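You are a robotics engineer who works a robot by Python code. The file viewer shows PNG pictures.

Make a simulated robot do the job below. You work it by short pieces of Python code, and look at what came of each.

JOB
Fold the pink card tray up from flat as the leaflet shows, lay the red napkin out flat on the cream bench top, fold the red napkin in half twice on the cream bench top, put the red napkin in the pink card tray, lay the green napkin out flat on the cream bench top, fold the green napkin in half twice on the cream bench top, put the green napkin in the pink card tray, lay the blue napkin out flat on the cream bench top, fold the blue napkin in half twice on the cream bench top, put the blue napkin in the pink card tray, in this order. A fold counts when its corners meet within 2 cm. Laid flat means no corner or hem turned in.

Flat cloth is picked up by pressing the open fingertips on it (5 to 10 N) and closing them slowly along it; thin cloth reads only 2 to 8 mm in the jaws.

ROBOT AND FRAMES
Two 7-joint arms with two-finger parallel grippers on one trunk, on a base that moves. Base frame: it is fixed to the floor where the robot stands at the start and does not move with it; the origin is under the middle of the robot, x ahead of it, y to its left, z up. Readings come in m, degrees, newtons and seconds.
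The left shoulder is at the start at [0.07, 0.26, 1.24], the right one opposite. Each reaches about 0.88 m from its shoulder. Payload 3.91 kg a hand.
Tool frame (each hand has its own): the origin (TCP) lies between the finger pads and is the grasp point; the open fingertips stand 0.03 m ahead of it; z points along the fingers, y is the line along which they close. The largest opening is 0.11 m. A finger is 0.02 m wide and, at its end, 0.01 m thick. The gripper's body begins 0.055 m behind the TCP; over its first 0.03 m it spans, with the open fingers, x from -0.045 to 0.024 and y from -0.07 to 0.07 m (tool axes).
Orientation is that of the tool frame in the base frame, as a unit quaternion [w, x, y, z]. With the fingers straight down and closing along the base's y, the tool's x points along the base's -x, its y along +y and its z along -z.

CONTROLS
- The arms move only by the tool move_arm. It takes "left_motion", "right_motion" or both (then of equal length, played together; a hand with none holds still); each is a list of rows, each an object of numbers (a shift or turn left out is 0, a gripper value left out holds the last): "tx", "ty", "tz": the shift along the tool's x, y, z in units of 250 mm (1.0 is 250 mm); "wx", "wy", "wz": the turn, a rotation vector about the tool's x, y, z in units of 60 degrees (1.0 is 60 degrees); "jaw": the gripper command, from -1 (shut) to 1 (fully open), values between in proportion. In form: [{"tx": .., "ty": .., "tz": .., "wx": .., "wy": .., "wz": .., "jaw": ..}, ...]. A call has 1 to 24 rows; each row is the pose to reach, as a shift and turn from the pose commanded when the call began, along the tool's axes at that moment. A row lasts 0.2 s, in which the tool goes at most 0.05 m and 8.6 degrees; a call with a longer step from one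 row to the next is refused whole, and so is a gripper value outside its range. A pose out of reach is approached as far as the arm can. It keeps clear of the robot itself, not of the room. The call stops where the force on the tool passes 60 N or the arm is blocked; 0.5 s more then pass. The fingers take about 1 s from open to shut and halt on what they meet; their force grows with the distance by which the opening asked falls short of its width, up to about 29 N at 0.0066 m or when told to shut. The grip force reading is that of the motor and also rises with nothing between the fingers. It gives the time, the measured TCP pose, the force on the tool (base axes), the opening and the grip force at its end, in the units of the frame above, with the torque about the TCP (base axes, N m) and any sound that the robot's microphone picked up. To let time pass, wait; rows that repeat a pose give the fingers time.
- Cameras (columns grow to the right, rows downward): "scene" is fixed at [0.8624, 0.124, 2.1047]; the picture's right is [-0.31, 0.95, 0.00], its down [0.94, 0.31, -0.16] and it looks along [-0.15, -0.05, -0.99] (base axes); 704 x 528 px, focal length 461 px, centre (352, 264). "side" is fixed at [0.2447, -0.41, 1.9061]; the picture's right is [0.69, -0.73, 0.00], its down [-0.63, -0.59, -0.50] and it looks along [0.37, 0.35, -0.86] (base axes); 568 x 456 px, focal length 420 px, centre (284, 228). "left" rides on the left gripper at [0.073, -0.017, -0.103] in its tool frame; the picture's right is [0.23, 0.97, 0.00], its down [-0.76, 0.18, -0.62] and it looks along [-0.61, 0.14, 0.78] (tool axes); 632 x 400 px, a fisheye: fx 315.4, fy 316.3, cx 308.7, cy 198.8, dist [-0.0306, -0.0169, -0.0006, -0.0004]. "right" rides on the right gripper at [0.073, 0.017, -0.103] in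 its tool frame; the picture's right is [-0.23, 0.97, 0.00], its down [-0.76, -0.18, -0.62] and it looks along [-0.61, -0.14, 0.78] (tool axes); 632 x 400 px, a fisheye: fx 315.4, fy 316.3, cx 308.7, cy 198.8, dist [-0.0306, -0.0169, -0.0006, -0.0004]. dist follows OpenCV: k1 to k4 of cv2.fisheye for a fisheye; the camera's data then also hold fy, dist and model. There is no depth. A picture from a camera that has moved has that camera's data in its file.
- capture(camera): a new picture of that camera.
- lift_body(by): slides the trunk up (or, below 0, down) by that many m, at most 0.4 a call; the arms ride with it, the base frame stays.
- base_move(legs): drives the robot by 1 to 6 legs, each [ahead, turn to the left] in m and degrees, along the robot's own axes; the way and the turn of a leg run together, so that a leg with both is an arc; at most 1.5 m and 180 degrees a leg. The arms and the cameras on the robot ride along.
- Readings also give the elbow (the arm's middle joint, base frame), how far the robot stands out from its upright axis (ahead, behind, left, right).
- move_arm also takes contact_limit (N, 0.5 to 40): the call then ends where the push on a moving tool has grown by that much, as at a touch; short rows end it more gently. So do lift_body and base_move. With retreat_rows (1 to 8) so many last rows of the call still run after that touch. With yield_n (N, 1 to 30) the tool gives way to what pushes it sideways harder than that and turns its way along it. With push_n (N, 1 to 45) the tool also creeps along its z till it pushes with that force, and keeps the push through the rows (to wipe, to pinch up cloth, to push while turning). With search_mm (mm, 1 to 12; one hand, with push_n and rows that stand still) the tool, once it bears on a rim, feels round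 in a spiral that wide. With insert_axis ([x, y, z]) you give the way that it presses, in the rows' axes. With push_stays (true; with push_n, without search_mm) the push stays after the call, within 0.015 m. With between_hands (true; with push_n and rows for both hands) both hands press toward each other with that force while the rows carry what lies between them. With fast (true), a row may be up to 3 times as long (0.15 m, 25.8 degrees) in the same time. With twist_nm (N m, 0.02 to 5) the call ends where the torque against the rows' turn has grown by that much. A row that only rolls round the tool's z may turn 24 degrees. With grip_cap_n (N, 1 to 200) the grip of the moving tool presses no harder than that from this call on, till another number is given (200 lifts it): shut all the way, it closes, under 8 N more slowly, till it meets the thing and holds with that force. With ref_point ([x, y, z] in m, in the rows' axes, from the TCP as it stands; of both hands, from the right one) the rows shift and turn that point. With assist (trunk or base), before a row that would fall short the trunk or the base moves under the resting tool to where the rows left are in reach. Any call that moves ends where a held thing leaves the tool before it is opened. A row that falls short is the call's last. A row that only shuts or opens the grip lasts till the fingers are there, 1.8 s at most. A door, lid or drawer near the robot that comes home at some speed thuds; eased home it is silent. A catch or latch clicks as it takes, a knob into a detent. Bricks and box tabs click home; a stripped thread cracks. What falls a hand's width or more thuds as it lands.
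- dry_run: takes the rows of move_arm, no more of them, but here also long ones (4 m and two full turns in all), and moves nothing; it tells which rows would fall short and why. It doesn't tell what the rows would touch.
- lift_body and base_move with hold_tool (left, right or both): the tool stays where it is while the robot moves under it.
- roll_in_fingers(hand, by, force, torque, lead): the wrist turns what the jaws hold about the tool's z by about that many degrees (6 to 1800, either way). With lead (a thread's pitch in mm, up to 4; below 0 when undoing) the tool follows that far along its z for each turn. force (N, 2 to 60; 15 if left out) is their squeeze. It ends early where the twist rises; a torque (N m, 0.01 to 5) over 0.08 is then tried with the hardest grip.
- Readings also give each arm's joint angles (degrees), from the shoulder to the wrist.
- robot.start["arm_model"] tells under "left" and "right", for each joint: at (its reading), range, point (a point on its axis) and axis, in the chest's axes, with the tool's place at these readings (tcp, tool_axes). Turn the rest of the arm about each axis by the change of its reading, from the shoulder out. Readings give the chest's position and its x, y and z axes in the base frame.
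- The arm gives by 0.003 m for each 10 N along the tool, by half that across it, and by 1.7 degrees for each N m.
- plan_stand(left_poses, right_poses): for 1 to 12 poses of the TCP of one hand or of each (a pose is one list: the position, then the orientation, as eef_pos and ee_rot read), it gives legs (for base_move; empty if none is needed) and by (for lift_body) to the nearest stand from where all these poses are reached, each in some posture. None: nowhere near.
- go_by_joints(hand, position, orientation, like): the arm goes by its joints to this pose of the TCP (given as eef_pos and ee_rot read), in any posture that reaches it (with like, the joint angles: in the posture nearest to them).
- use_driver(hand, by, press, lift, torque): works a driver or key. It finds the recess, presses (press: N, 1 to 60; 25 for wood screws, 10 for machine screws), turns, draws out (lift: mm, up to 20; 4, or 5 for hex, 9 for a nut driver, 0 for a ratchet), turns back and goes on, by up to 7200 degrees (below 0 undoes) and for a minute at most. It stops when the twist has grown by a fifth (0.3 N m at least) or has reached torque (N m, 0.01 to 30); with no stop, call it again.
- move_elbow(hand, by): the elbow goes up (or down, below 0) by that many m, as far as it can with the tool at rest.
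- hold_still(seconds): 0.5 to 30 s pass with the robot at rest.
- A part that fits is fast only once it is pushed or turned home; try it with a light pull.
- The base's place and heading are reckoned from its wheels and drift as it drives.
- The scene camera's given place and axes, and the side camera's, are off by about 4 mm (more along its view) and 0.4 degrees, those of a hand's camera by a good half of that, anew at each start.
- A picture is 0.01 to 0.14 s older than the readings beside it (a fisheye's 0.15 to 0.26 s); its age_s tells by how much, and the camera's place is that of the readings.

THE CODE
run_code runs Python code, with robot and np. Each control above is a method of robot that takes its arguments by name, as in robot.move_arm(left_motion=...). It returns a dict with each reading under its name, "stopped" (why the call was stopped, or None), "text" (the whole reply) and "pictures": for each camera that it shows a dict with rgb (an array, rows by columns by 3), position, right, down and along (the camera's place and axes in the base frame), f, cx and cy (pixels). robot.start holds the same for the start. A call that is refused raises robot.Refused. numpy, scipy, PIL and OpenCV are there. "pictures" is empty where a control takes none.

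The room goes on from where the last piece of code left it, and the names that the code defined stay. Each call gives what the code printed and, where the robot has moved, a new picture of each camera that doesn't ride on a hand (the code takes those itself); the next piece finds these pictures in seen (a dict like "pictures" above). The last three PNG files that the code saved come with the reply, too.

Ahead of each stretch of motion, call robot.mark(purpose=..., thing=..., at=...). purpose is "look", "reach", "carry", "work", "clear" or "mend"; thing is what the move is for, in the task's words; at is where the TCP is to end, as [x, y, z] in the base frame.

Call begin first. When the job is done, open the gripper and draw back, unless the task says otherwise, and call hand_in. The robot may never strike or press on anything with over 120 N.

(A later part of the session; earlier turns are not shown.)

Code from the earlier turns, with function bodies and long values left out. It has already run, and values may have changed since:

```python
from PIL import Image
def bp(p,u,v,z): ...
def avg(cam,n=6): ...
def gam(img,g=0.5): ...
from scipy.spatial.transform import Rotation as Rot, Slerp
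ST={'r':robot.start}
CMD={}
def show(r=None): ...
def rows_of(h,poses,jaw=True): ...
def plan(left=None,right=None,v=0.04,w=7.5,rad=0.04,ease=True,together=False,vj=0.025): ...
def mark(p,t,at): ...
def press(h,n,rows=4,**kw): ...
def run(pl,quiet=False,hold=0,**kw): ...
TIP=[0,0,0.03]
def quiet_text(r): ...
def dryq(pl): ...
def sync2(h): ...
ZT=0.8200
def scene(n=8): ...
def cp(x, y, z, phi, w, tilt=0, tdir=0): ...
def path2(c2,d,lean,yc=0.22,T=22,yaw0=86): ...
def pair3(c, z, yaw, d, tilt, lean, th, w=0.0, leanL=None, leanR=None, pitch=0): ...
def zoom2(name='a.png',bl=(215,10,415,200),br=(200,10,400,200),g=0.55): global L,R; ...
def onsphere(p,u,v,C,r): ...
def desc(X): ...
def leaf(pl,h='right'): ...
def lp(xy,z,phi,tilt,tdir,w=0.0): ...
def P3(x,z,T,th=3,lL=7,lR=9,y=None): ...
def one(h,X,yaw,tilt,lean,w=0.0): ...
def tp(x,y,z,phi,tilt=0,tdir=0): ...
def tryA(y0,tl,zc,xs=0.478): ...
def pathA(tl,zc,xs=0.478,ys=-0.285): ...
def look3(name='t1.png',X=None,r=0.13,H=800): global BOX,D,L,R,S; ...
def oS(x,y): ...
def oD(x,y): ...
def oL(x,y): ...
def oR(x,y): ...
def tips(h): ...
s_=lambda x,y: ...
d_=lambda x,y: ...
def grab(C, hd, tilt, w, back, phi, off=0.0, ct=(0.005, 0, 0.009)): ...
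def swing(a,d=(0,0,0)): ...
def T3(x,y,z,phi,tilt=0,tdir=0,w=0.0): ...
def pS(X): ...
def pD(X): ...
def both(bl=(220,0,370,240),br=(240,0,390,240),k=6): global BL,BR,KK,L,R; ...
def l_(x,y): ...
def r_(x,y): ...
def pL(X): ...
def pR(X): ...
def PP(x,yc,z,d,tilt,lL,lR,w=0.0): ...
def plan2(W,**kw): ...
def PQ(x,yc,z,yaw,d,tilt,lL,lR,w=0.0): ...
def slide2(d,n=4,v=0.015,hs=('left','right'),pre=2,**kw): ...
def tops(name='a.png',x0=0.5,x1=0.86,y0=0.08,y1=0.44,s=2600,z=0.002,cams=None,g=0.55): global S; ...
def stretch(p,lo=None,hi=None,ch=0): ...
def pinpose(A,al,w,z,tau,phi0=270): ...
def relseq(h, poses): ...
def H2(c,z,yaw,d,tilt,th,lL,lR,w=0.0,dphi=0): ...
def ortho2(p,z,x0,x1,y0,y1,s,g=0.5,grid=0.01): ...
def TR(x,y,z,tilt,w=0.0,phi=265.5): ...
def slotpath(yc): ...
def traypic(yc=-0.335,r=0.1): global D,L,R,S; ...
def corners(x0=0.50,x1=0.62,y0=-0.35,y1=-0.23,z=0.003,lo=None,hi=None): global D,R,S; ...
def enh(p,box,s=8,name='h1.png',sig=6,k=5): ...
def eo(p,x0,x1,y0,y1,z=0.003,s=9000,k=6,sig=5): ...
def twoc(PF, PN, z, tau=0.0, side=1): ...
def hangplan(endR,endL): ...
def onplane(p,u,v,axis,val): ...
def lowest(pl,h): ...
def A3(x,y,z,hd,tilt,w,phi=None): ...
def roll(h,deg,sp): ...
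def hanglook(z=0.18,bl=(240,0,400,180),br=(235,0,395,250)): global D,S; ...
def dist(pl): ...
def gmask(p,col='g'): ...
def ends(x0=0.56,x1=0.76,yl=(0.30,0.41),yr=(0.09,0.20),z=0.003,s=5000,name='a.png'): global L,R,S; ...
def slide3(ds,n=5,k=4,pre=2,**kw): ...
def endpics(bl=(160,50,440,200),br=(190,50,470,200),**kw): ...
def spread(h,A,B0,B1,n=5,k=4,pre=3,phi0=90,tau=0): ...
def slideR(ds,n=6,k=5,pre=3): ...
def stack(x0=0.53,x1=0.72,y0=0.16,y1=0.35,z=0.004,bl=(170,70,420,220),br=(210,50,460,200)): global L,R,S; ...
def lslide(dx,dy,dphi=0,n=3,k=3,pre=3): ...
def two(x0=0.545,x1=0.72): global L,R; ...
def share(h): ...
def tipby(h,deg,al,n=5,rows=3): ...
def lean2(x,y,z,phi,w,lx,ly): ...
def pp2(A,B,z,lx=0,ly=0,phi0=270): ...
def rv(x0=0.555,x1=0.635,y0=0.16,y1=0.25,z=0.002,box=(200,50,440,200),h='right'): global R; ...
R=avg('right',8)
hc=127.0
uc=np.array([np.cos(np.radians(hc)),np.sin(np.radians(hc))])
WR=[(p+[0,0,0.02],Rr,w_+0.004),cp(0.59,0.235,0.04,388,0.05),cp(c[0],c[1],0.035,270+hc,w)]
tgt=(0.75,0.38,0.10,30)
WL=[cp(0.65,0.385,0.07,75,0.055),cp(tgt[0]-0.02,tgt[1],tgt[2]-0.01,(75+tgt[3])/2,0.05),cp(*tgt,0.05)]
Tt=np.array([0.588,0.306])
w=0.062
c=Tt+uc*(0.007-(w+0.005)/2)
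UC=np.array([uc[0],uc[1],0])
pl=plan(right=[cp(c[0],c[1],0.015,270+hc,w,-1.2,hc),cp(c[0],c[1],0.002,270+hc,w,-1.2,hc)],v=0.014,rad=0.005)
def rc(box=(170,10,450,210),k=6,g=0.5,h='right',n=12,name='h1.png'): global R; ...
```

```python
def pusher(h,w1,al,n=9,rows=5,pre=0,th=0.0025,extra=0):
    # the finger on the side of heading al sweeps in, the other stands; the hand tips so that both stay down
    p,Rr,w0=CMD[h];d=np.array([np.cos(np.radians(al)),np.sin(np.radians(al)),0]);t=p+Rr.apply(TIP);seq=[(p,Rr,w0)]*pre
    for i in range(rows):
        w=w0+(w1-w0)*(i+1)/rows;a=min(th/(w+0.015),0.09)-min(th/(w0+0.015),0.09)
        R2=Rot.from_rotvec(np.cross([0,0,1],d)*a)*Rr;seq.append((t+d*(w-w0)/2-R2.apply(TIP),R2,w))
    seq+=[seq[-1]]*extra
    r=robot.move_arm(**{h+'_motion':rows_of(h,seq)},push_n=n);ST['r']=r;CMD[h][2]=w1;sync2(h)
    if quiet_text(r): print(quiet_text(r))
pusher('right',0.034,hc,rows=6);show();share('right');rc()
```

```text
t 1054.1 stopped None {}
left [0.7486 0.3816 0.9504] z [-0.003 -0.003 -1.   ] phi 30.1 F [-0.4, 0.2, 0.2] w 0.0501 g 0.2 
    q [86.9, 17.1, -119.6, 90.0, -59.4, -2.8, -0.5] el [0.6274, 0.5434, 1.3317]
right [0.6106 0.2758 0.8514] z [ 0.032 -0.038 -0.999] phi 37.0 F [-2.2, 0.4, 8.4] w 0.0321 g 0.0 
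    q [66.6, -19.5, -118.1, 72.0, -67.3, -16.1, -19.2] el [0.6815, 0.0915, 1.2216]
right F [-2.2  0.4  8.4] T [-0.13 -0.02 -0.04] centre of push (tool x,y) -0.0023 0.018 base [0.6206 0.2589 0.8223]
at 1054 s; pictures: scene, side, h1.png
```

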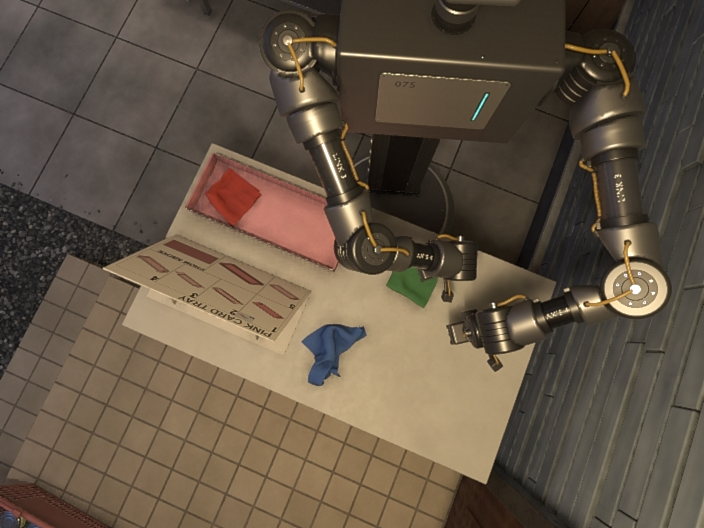

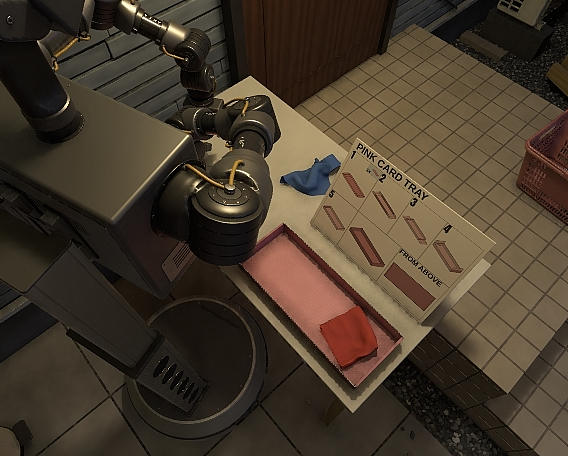

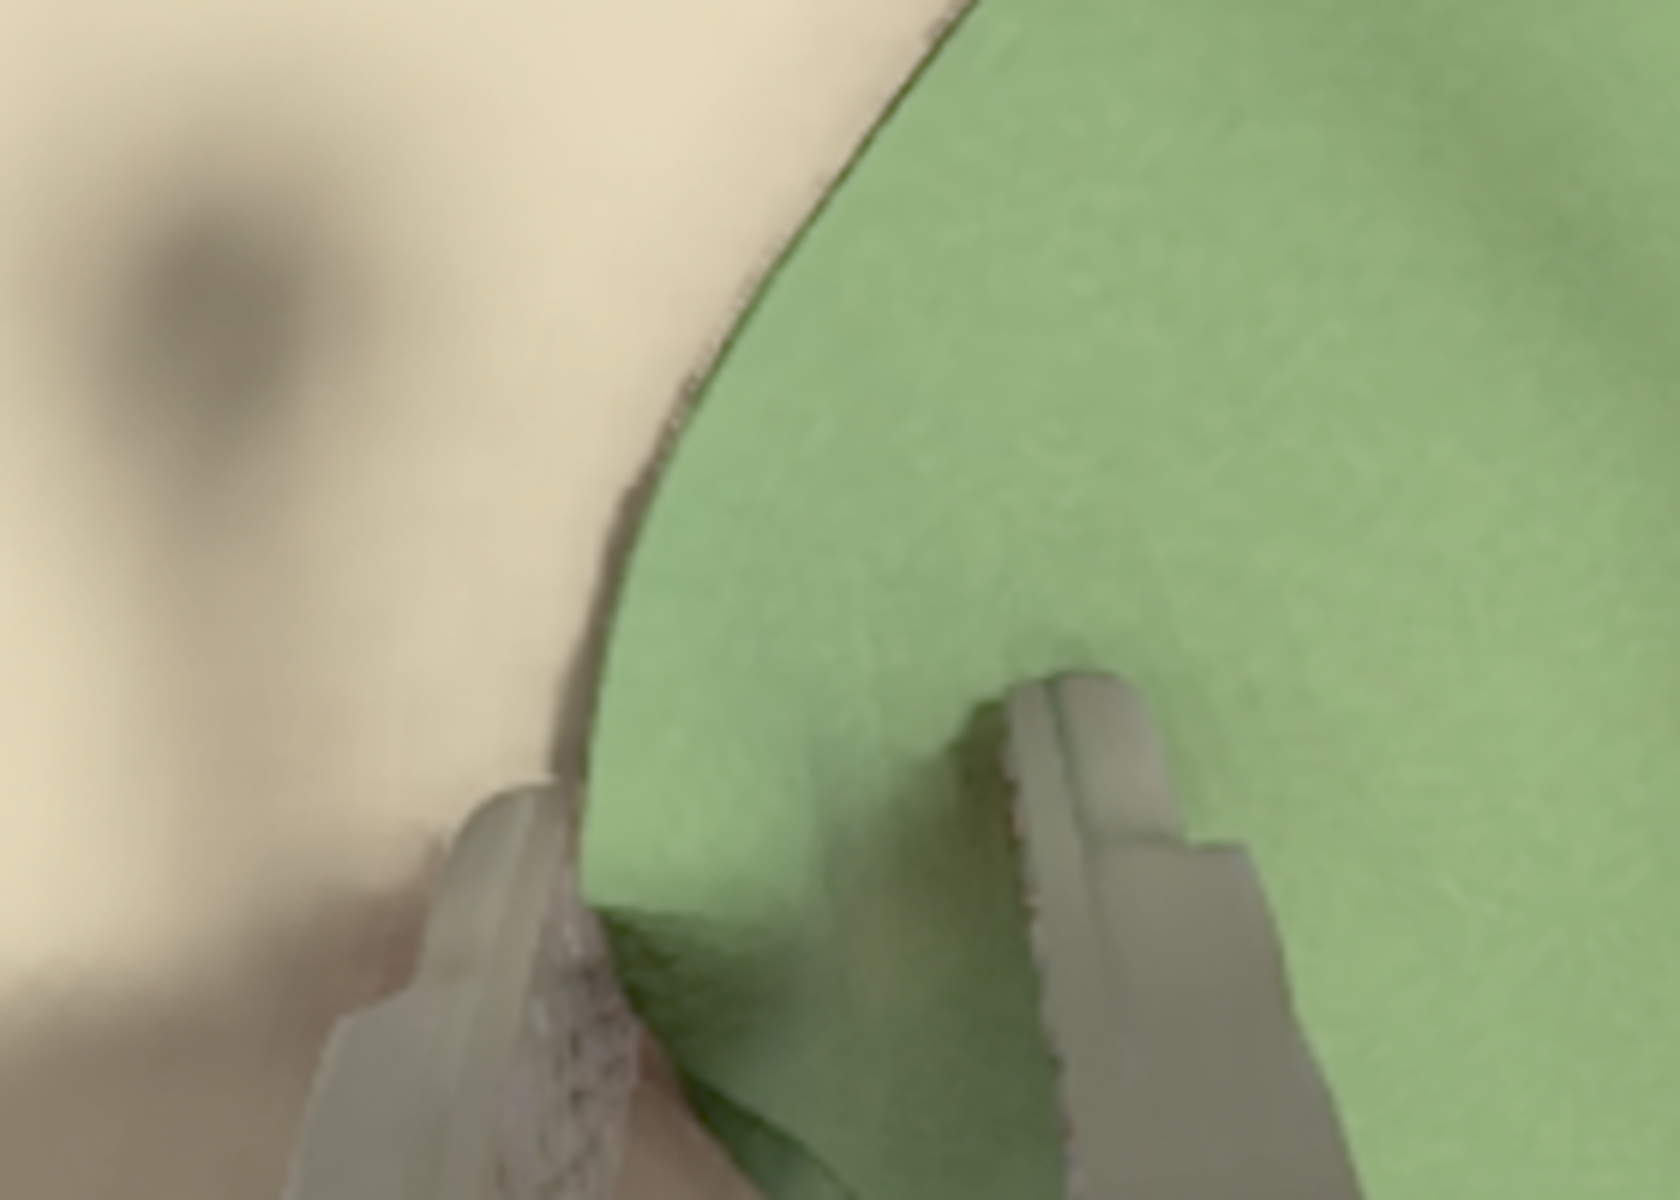

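```python
CMD['right'][2]=0.0325
pusher('right',0.008,hc,rows=5,th=0.0029);show();share('right');rc(name='b.png')
r=robot.move_arm(right_motion=[{'jaw':-1.0}]*2,push_n=8);ST['r']=r;CMD['right'][2]=0.0;sync2('right');print(r['right_width'],r['right_finger_force'])
rc()
```

```text
t 1055.5 stopped None {}
left [0.7485 0.3815 0.9505] z [-0.003 -0.003 -1.   ] phi 30.1 F [-1.2, 0.1, 0.0] w 0.0501 g 0.1 
    q [86.9, 17.0, -119.6, 90.0, -59.4, -2.8, -0.4] el [0.6274, 0.5434, 1.3317]
right [0.6172 0.2669 0.8517] z [ 0.051 -0.063 -0.997] phi 37.0 F [-0.7, 2.0, 8.8] w 0.0122 g 16.6 
    q [66.9, -19.3, -118.5, 72.3, -68.6, -16.3, -18.6] el [0.681, 0.0917, 1.2228]
right F [-0.7  2.   8.8] T [-0.01  0.    0.03] centre of push (tool x,y) -0.0026 0.0053 base [0.6198 0.2592 0.8222]
0.0115 29.4
at 1056 s; pictures: scene, side, b.png, h1.png
```

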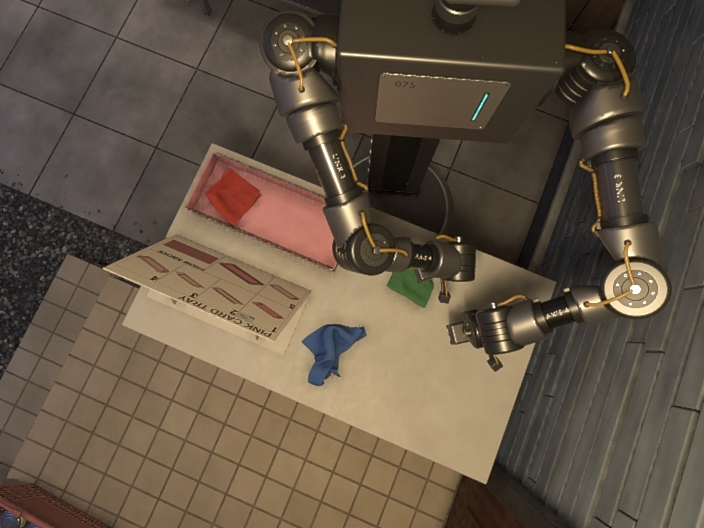

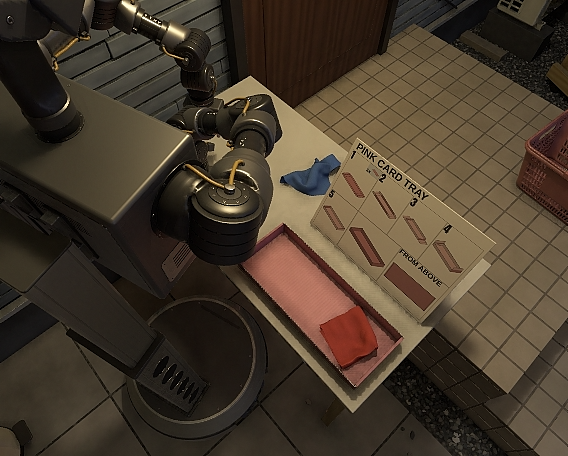

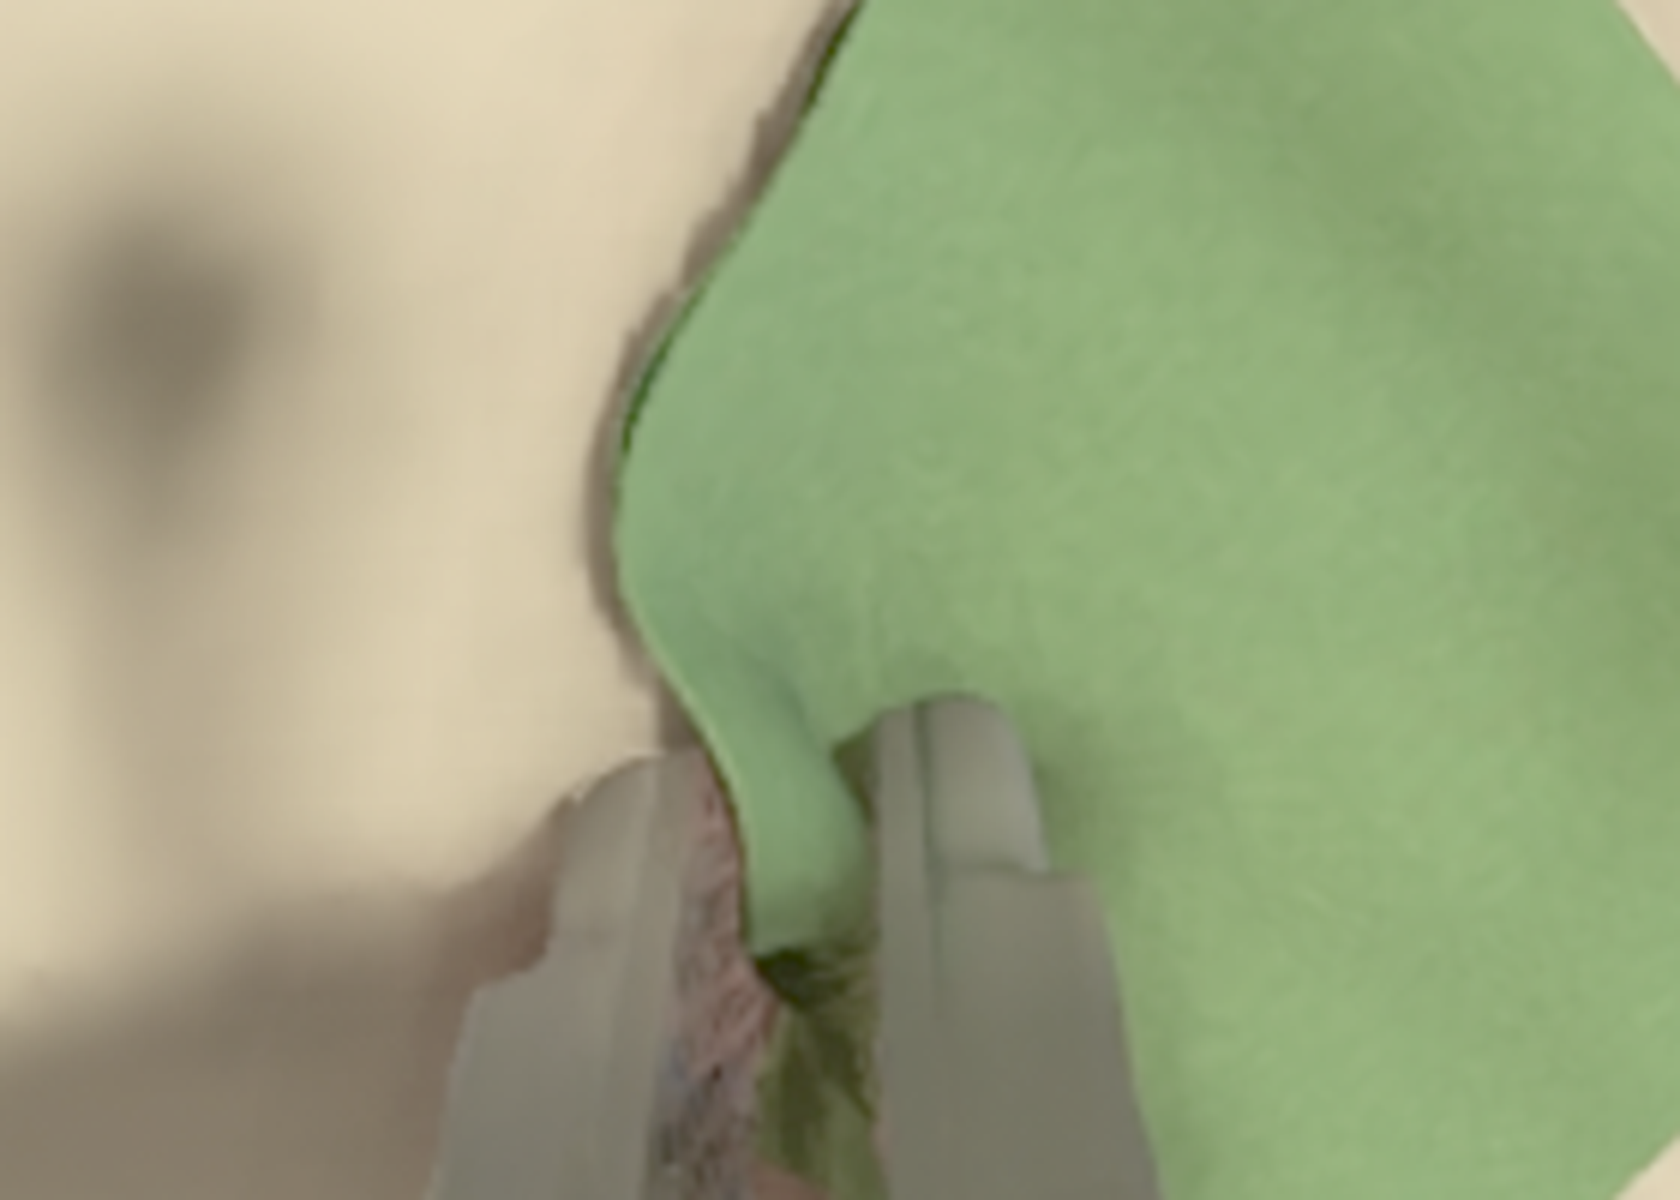

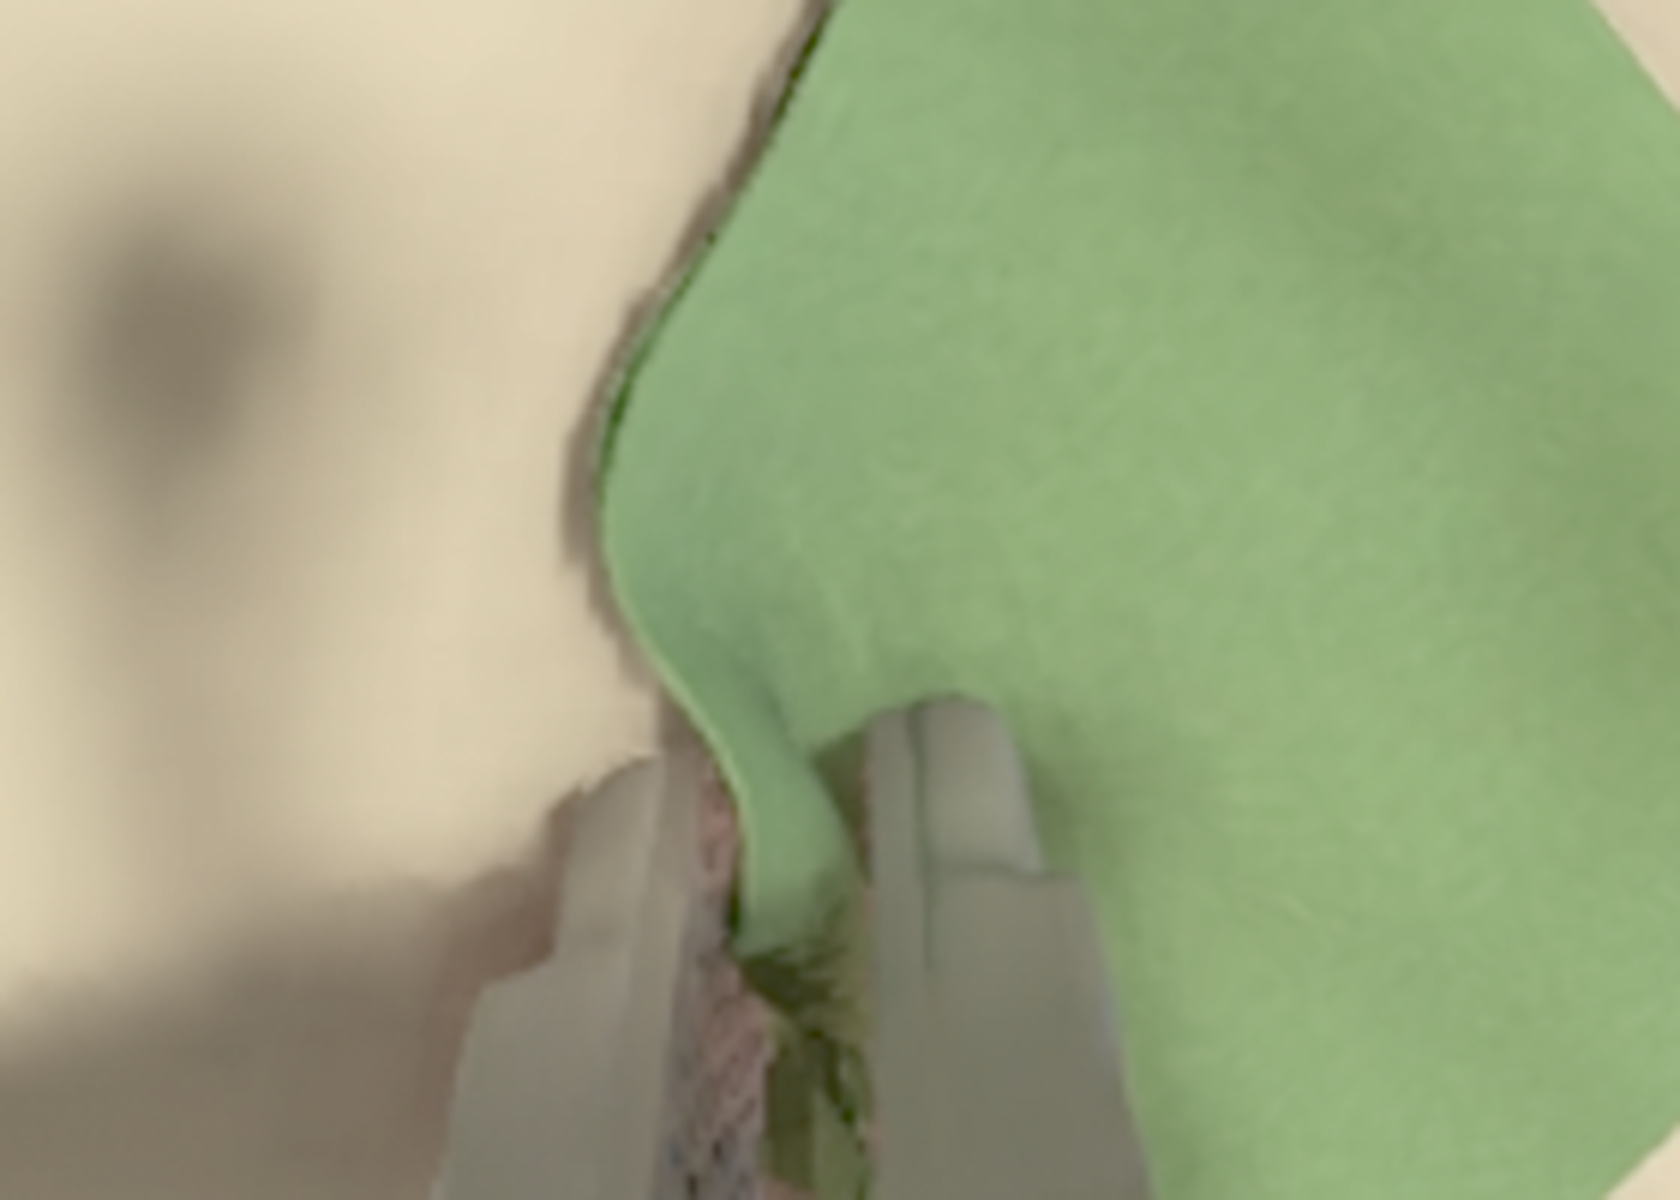

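```python
p,Rr,w_=CMD['right']
mark('carry','green napkin',p+[0,0,0.012]);run(plan(right=[(p+[0,0,0.013],Rr,0.0)],v=0.005),quiet=True,hold=2)
r=ST['r'];print(tips('right'),r['right_contact_force'],r['right_width'],r['right_finger_force']);rc()
```

```text
[0.6214 0.2641 0.8325] [-1.0, -1.4, -0.4] 0.0112 28.9
at 1058 s; pictures: scene, side, h1.png
```

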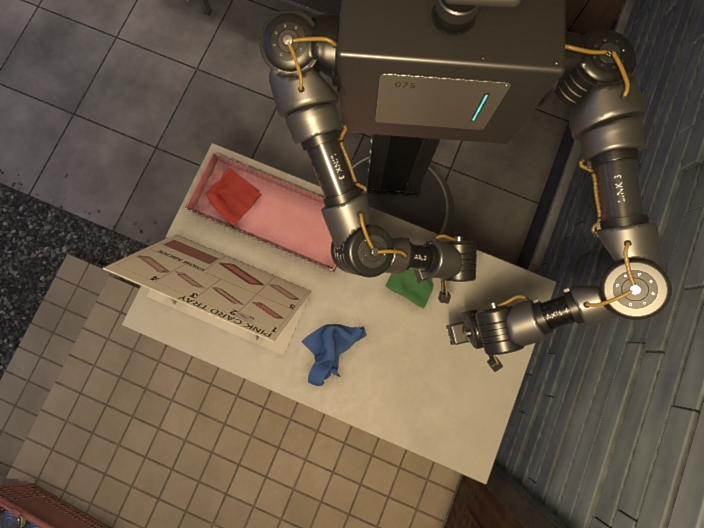

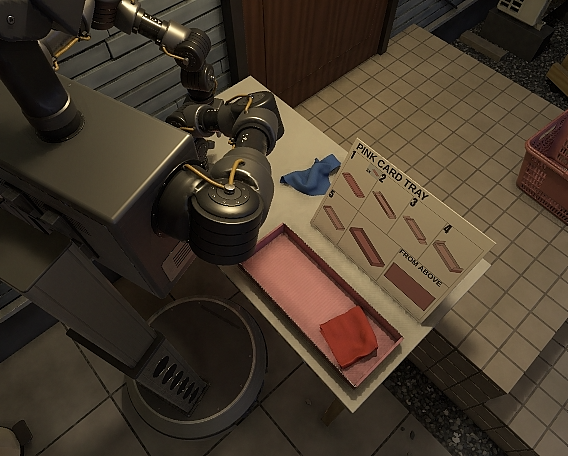

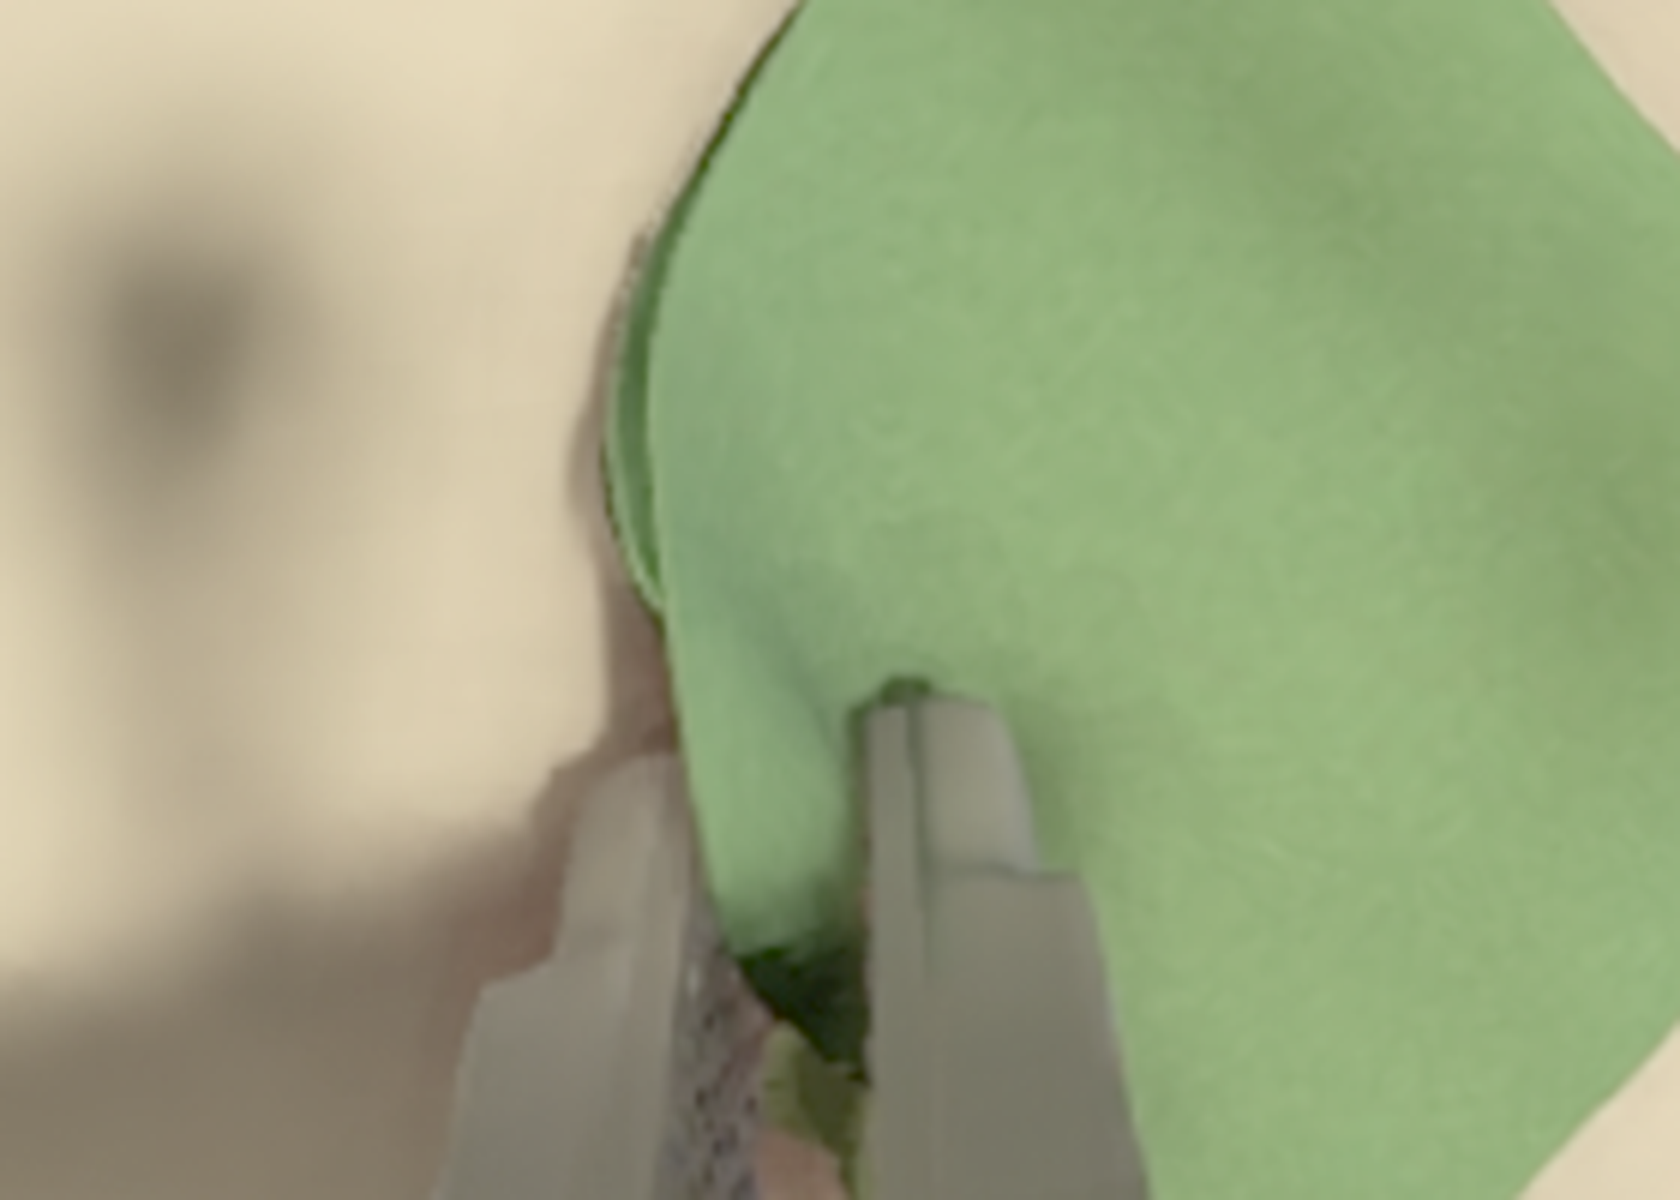

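```python
p,Rr,w_=CMD['right']
run(plan(right=[(p+[0,0,0.03]-UC*0.008,Rr,0.0)],v=0.01),quiet=True)
r=ST['r'];print(tips('right'),r['right_contact_force'],r['right_width'],r['right_finger_force']);rc(box=(170,0,490,230),k=5)
L=avg('left',12);Image.fromarray(gam(L['rgb'],0.48)).crop((220,140,420,280)).resize((1400,980),Image.LANCZOS).save('a.png')
```

```text
[0.6254 0.256  0.8625] [0.3, 1.0, 0.5] 0.0112 29.3
at 1059 s; pictures: scene, side, h1.png, a.png
```

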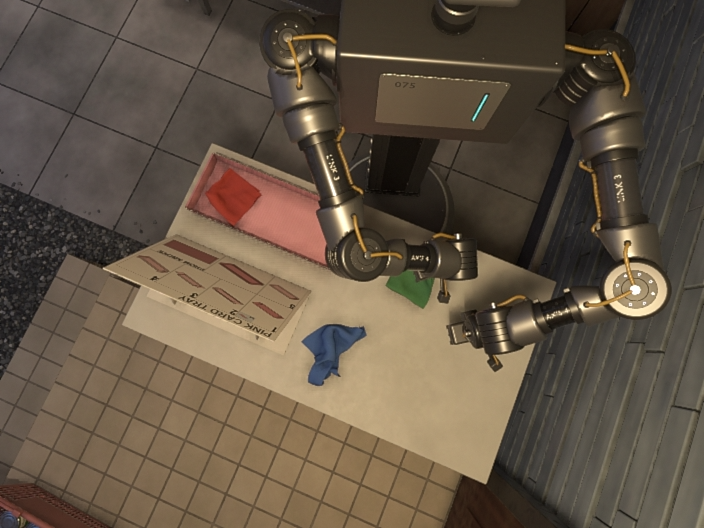

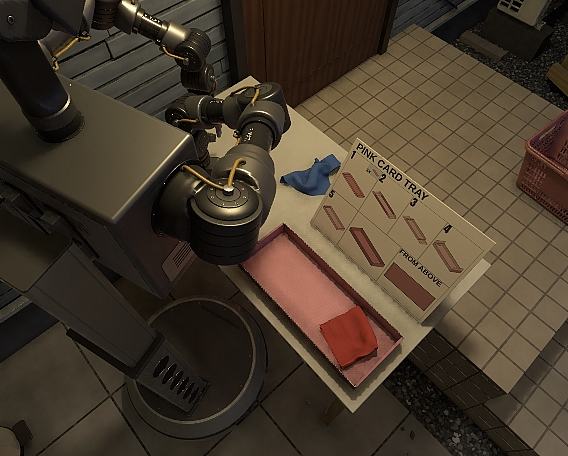

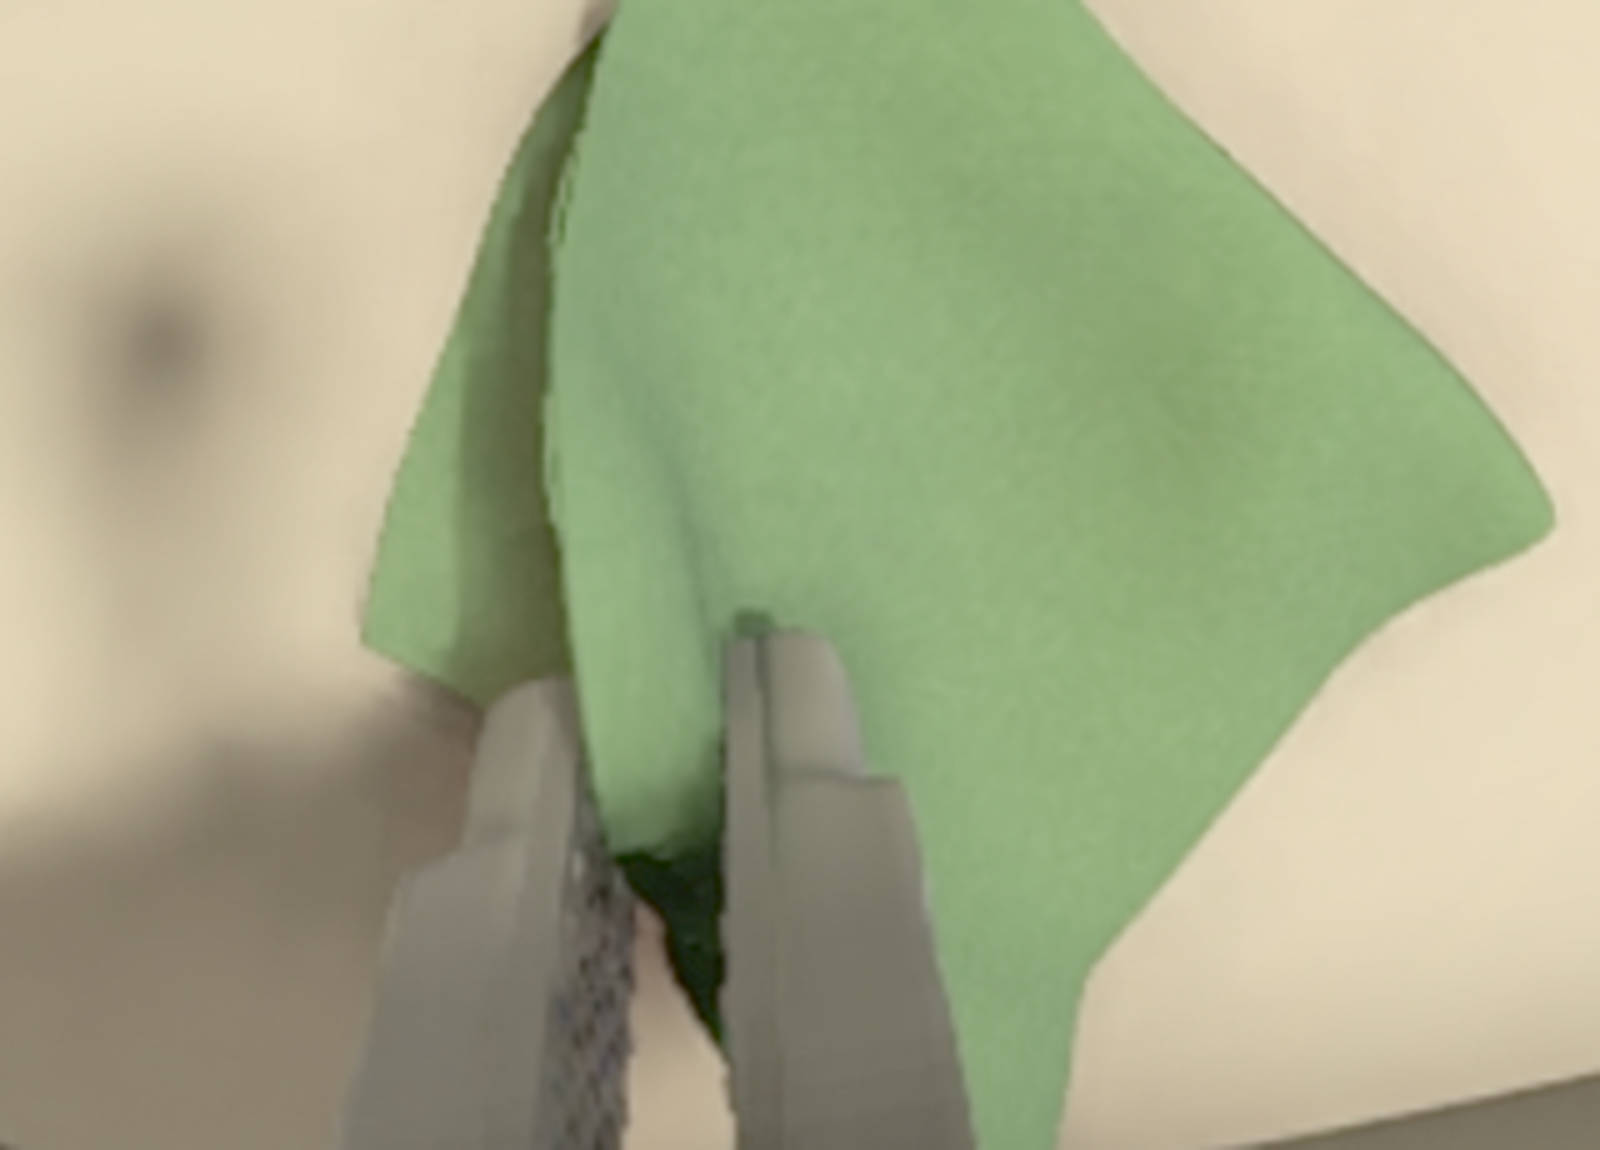

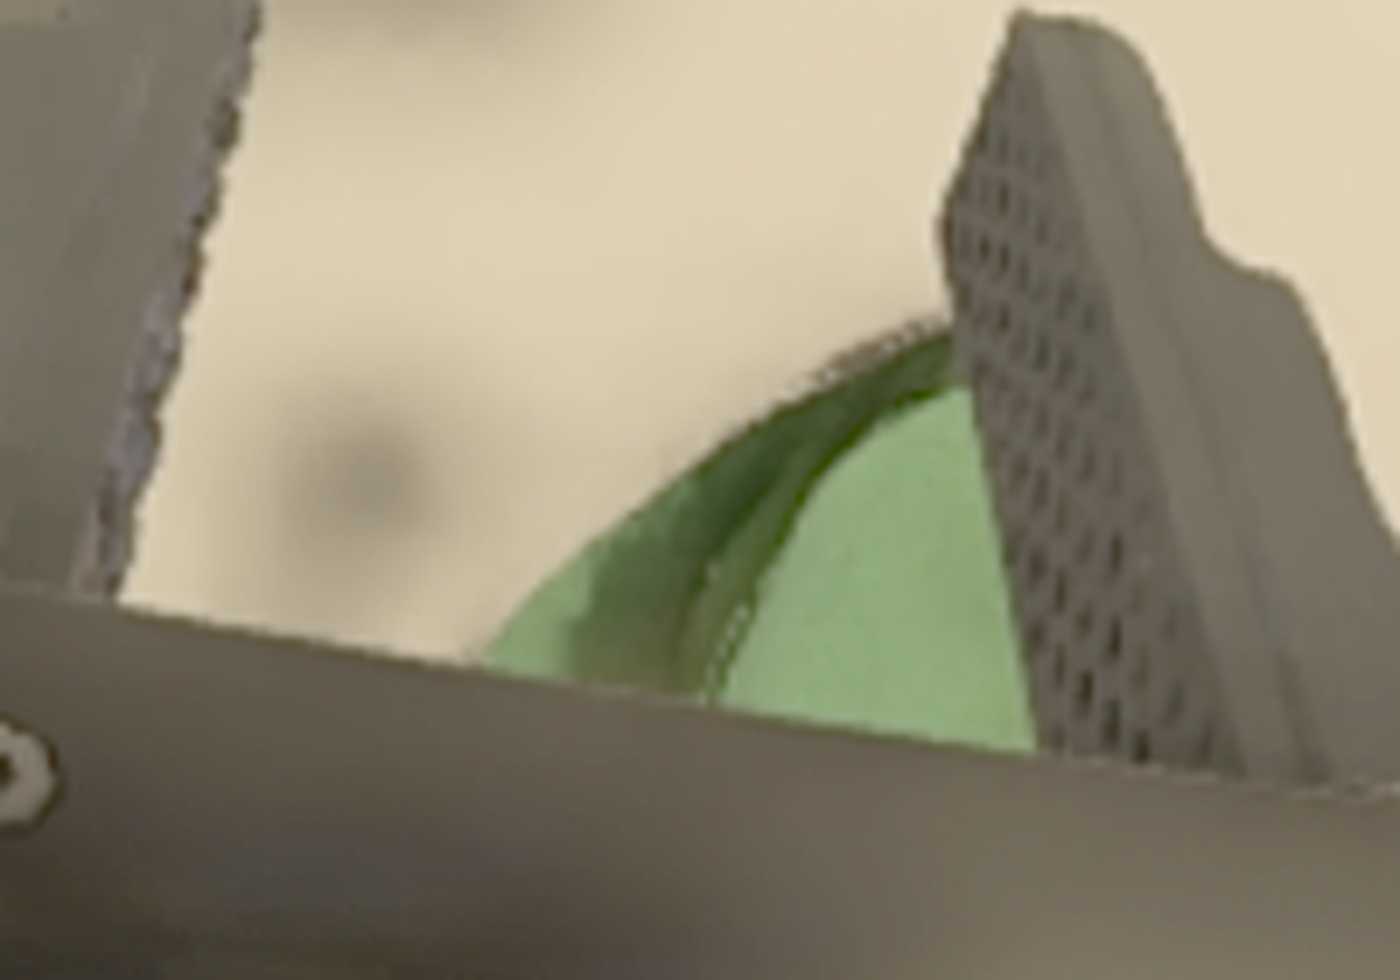

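```python
R=avg('right',20);L=avg('left',24)
print(bp(R,243,128,ZT+0.001))
a=ortho2(R,0.001,0.56,0.70,0.22,0.33,7000,0.48,0.01);b=ortho2(L,0.001,0.58,0.72,0.22,0.33,7000,0.45,0.01)
im=Image.new('RGB',(a.width*2,a.height));im.paste(a,(0,0));im.paste(b,(a.width,0));im.save('a.png')
Image.fromarray(gam(R['rgb'],0.55)).crop((230,0,330,180)).resize((1000,1800),Image.LANCZOS).save('h1.png')
S=scene(8);ortho2(S,0.003,0.54,0.74,0.14,0.34,4000,0.55,0.01).save('c.png')
```

```text
[0.6032 0.2875 0.821 ]
at 1059 s; pictures: a.png, h1.png, c.png
```

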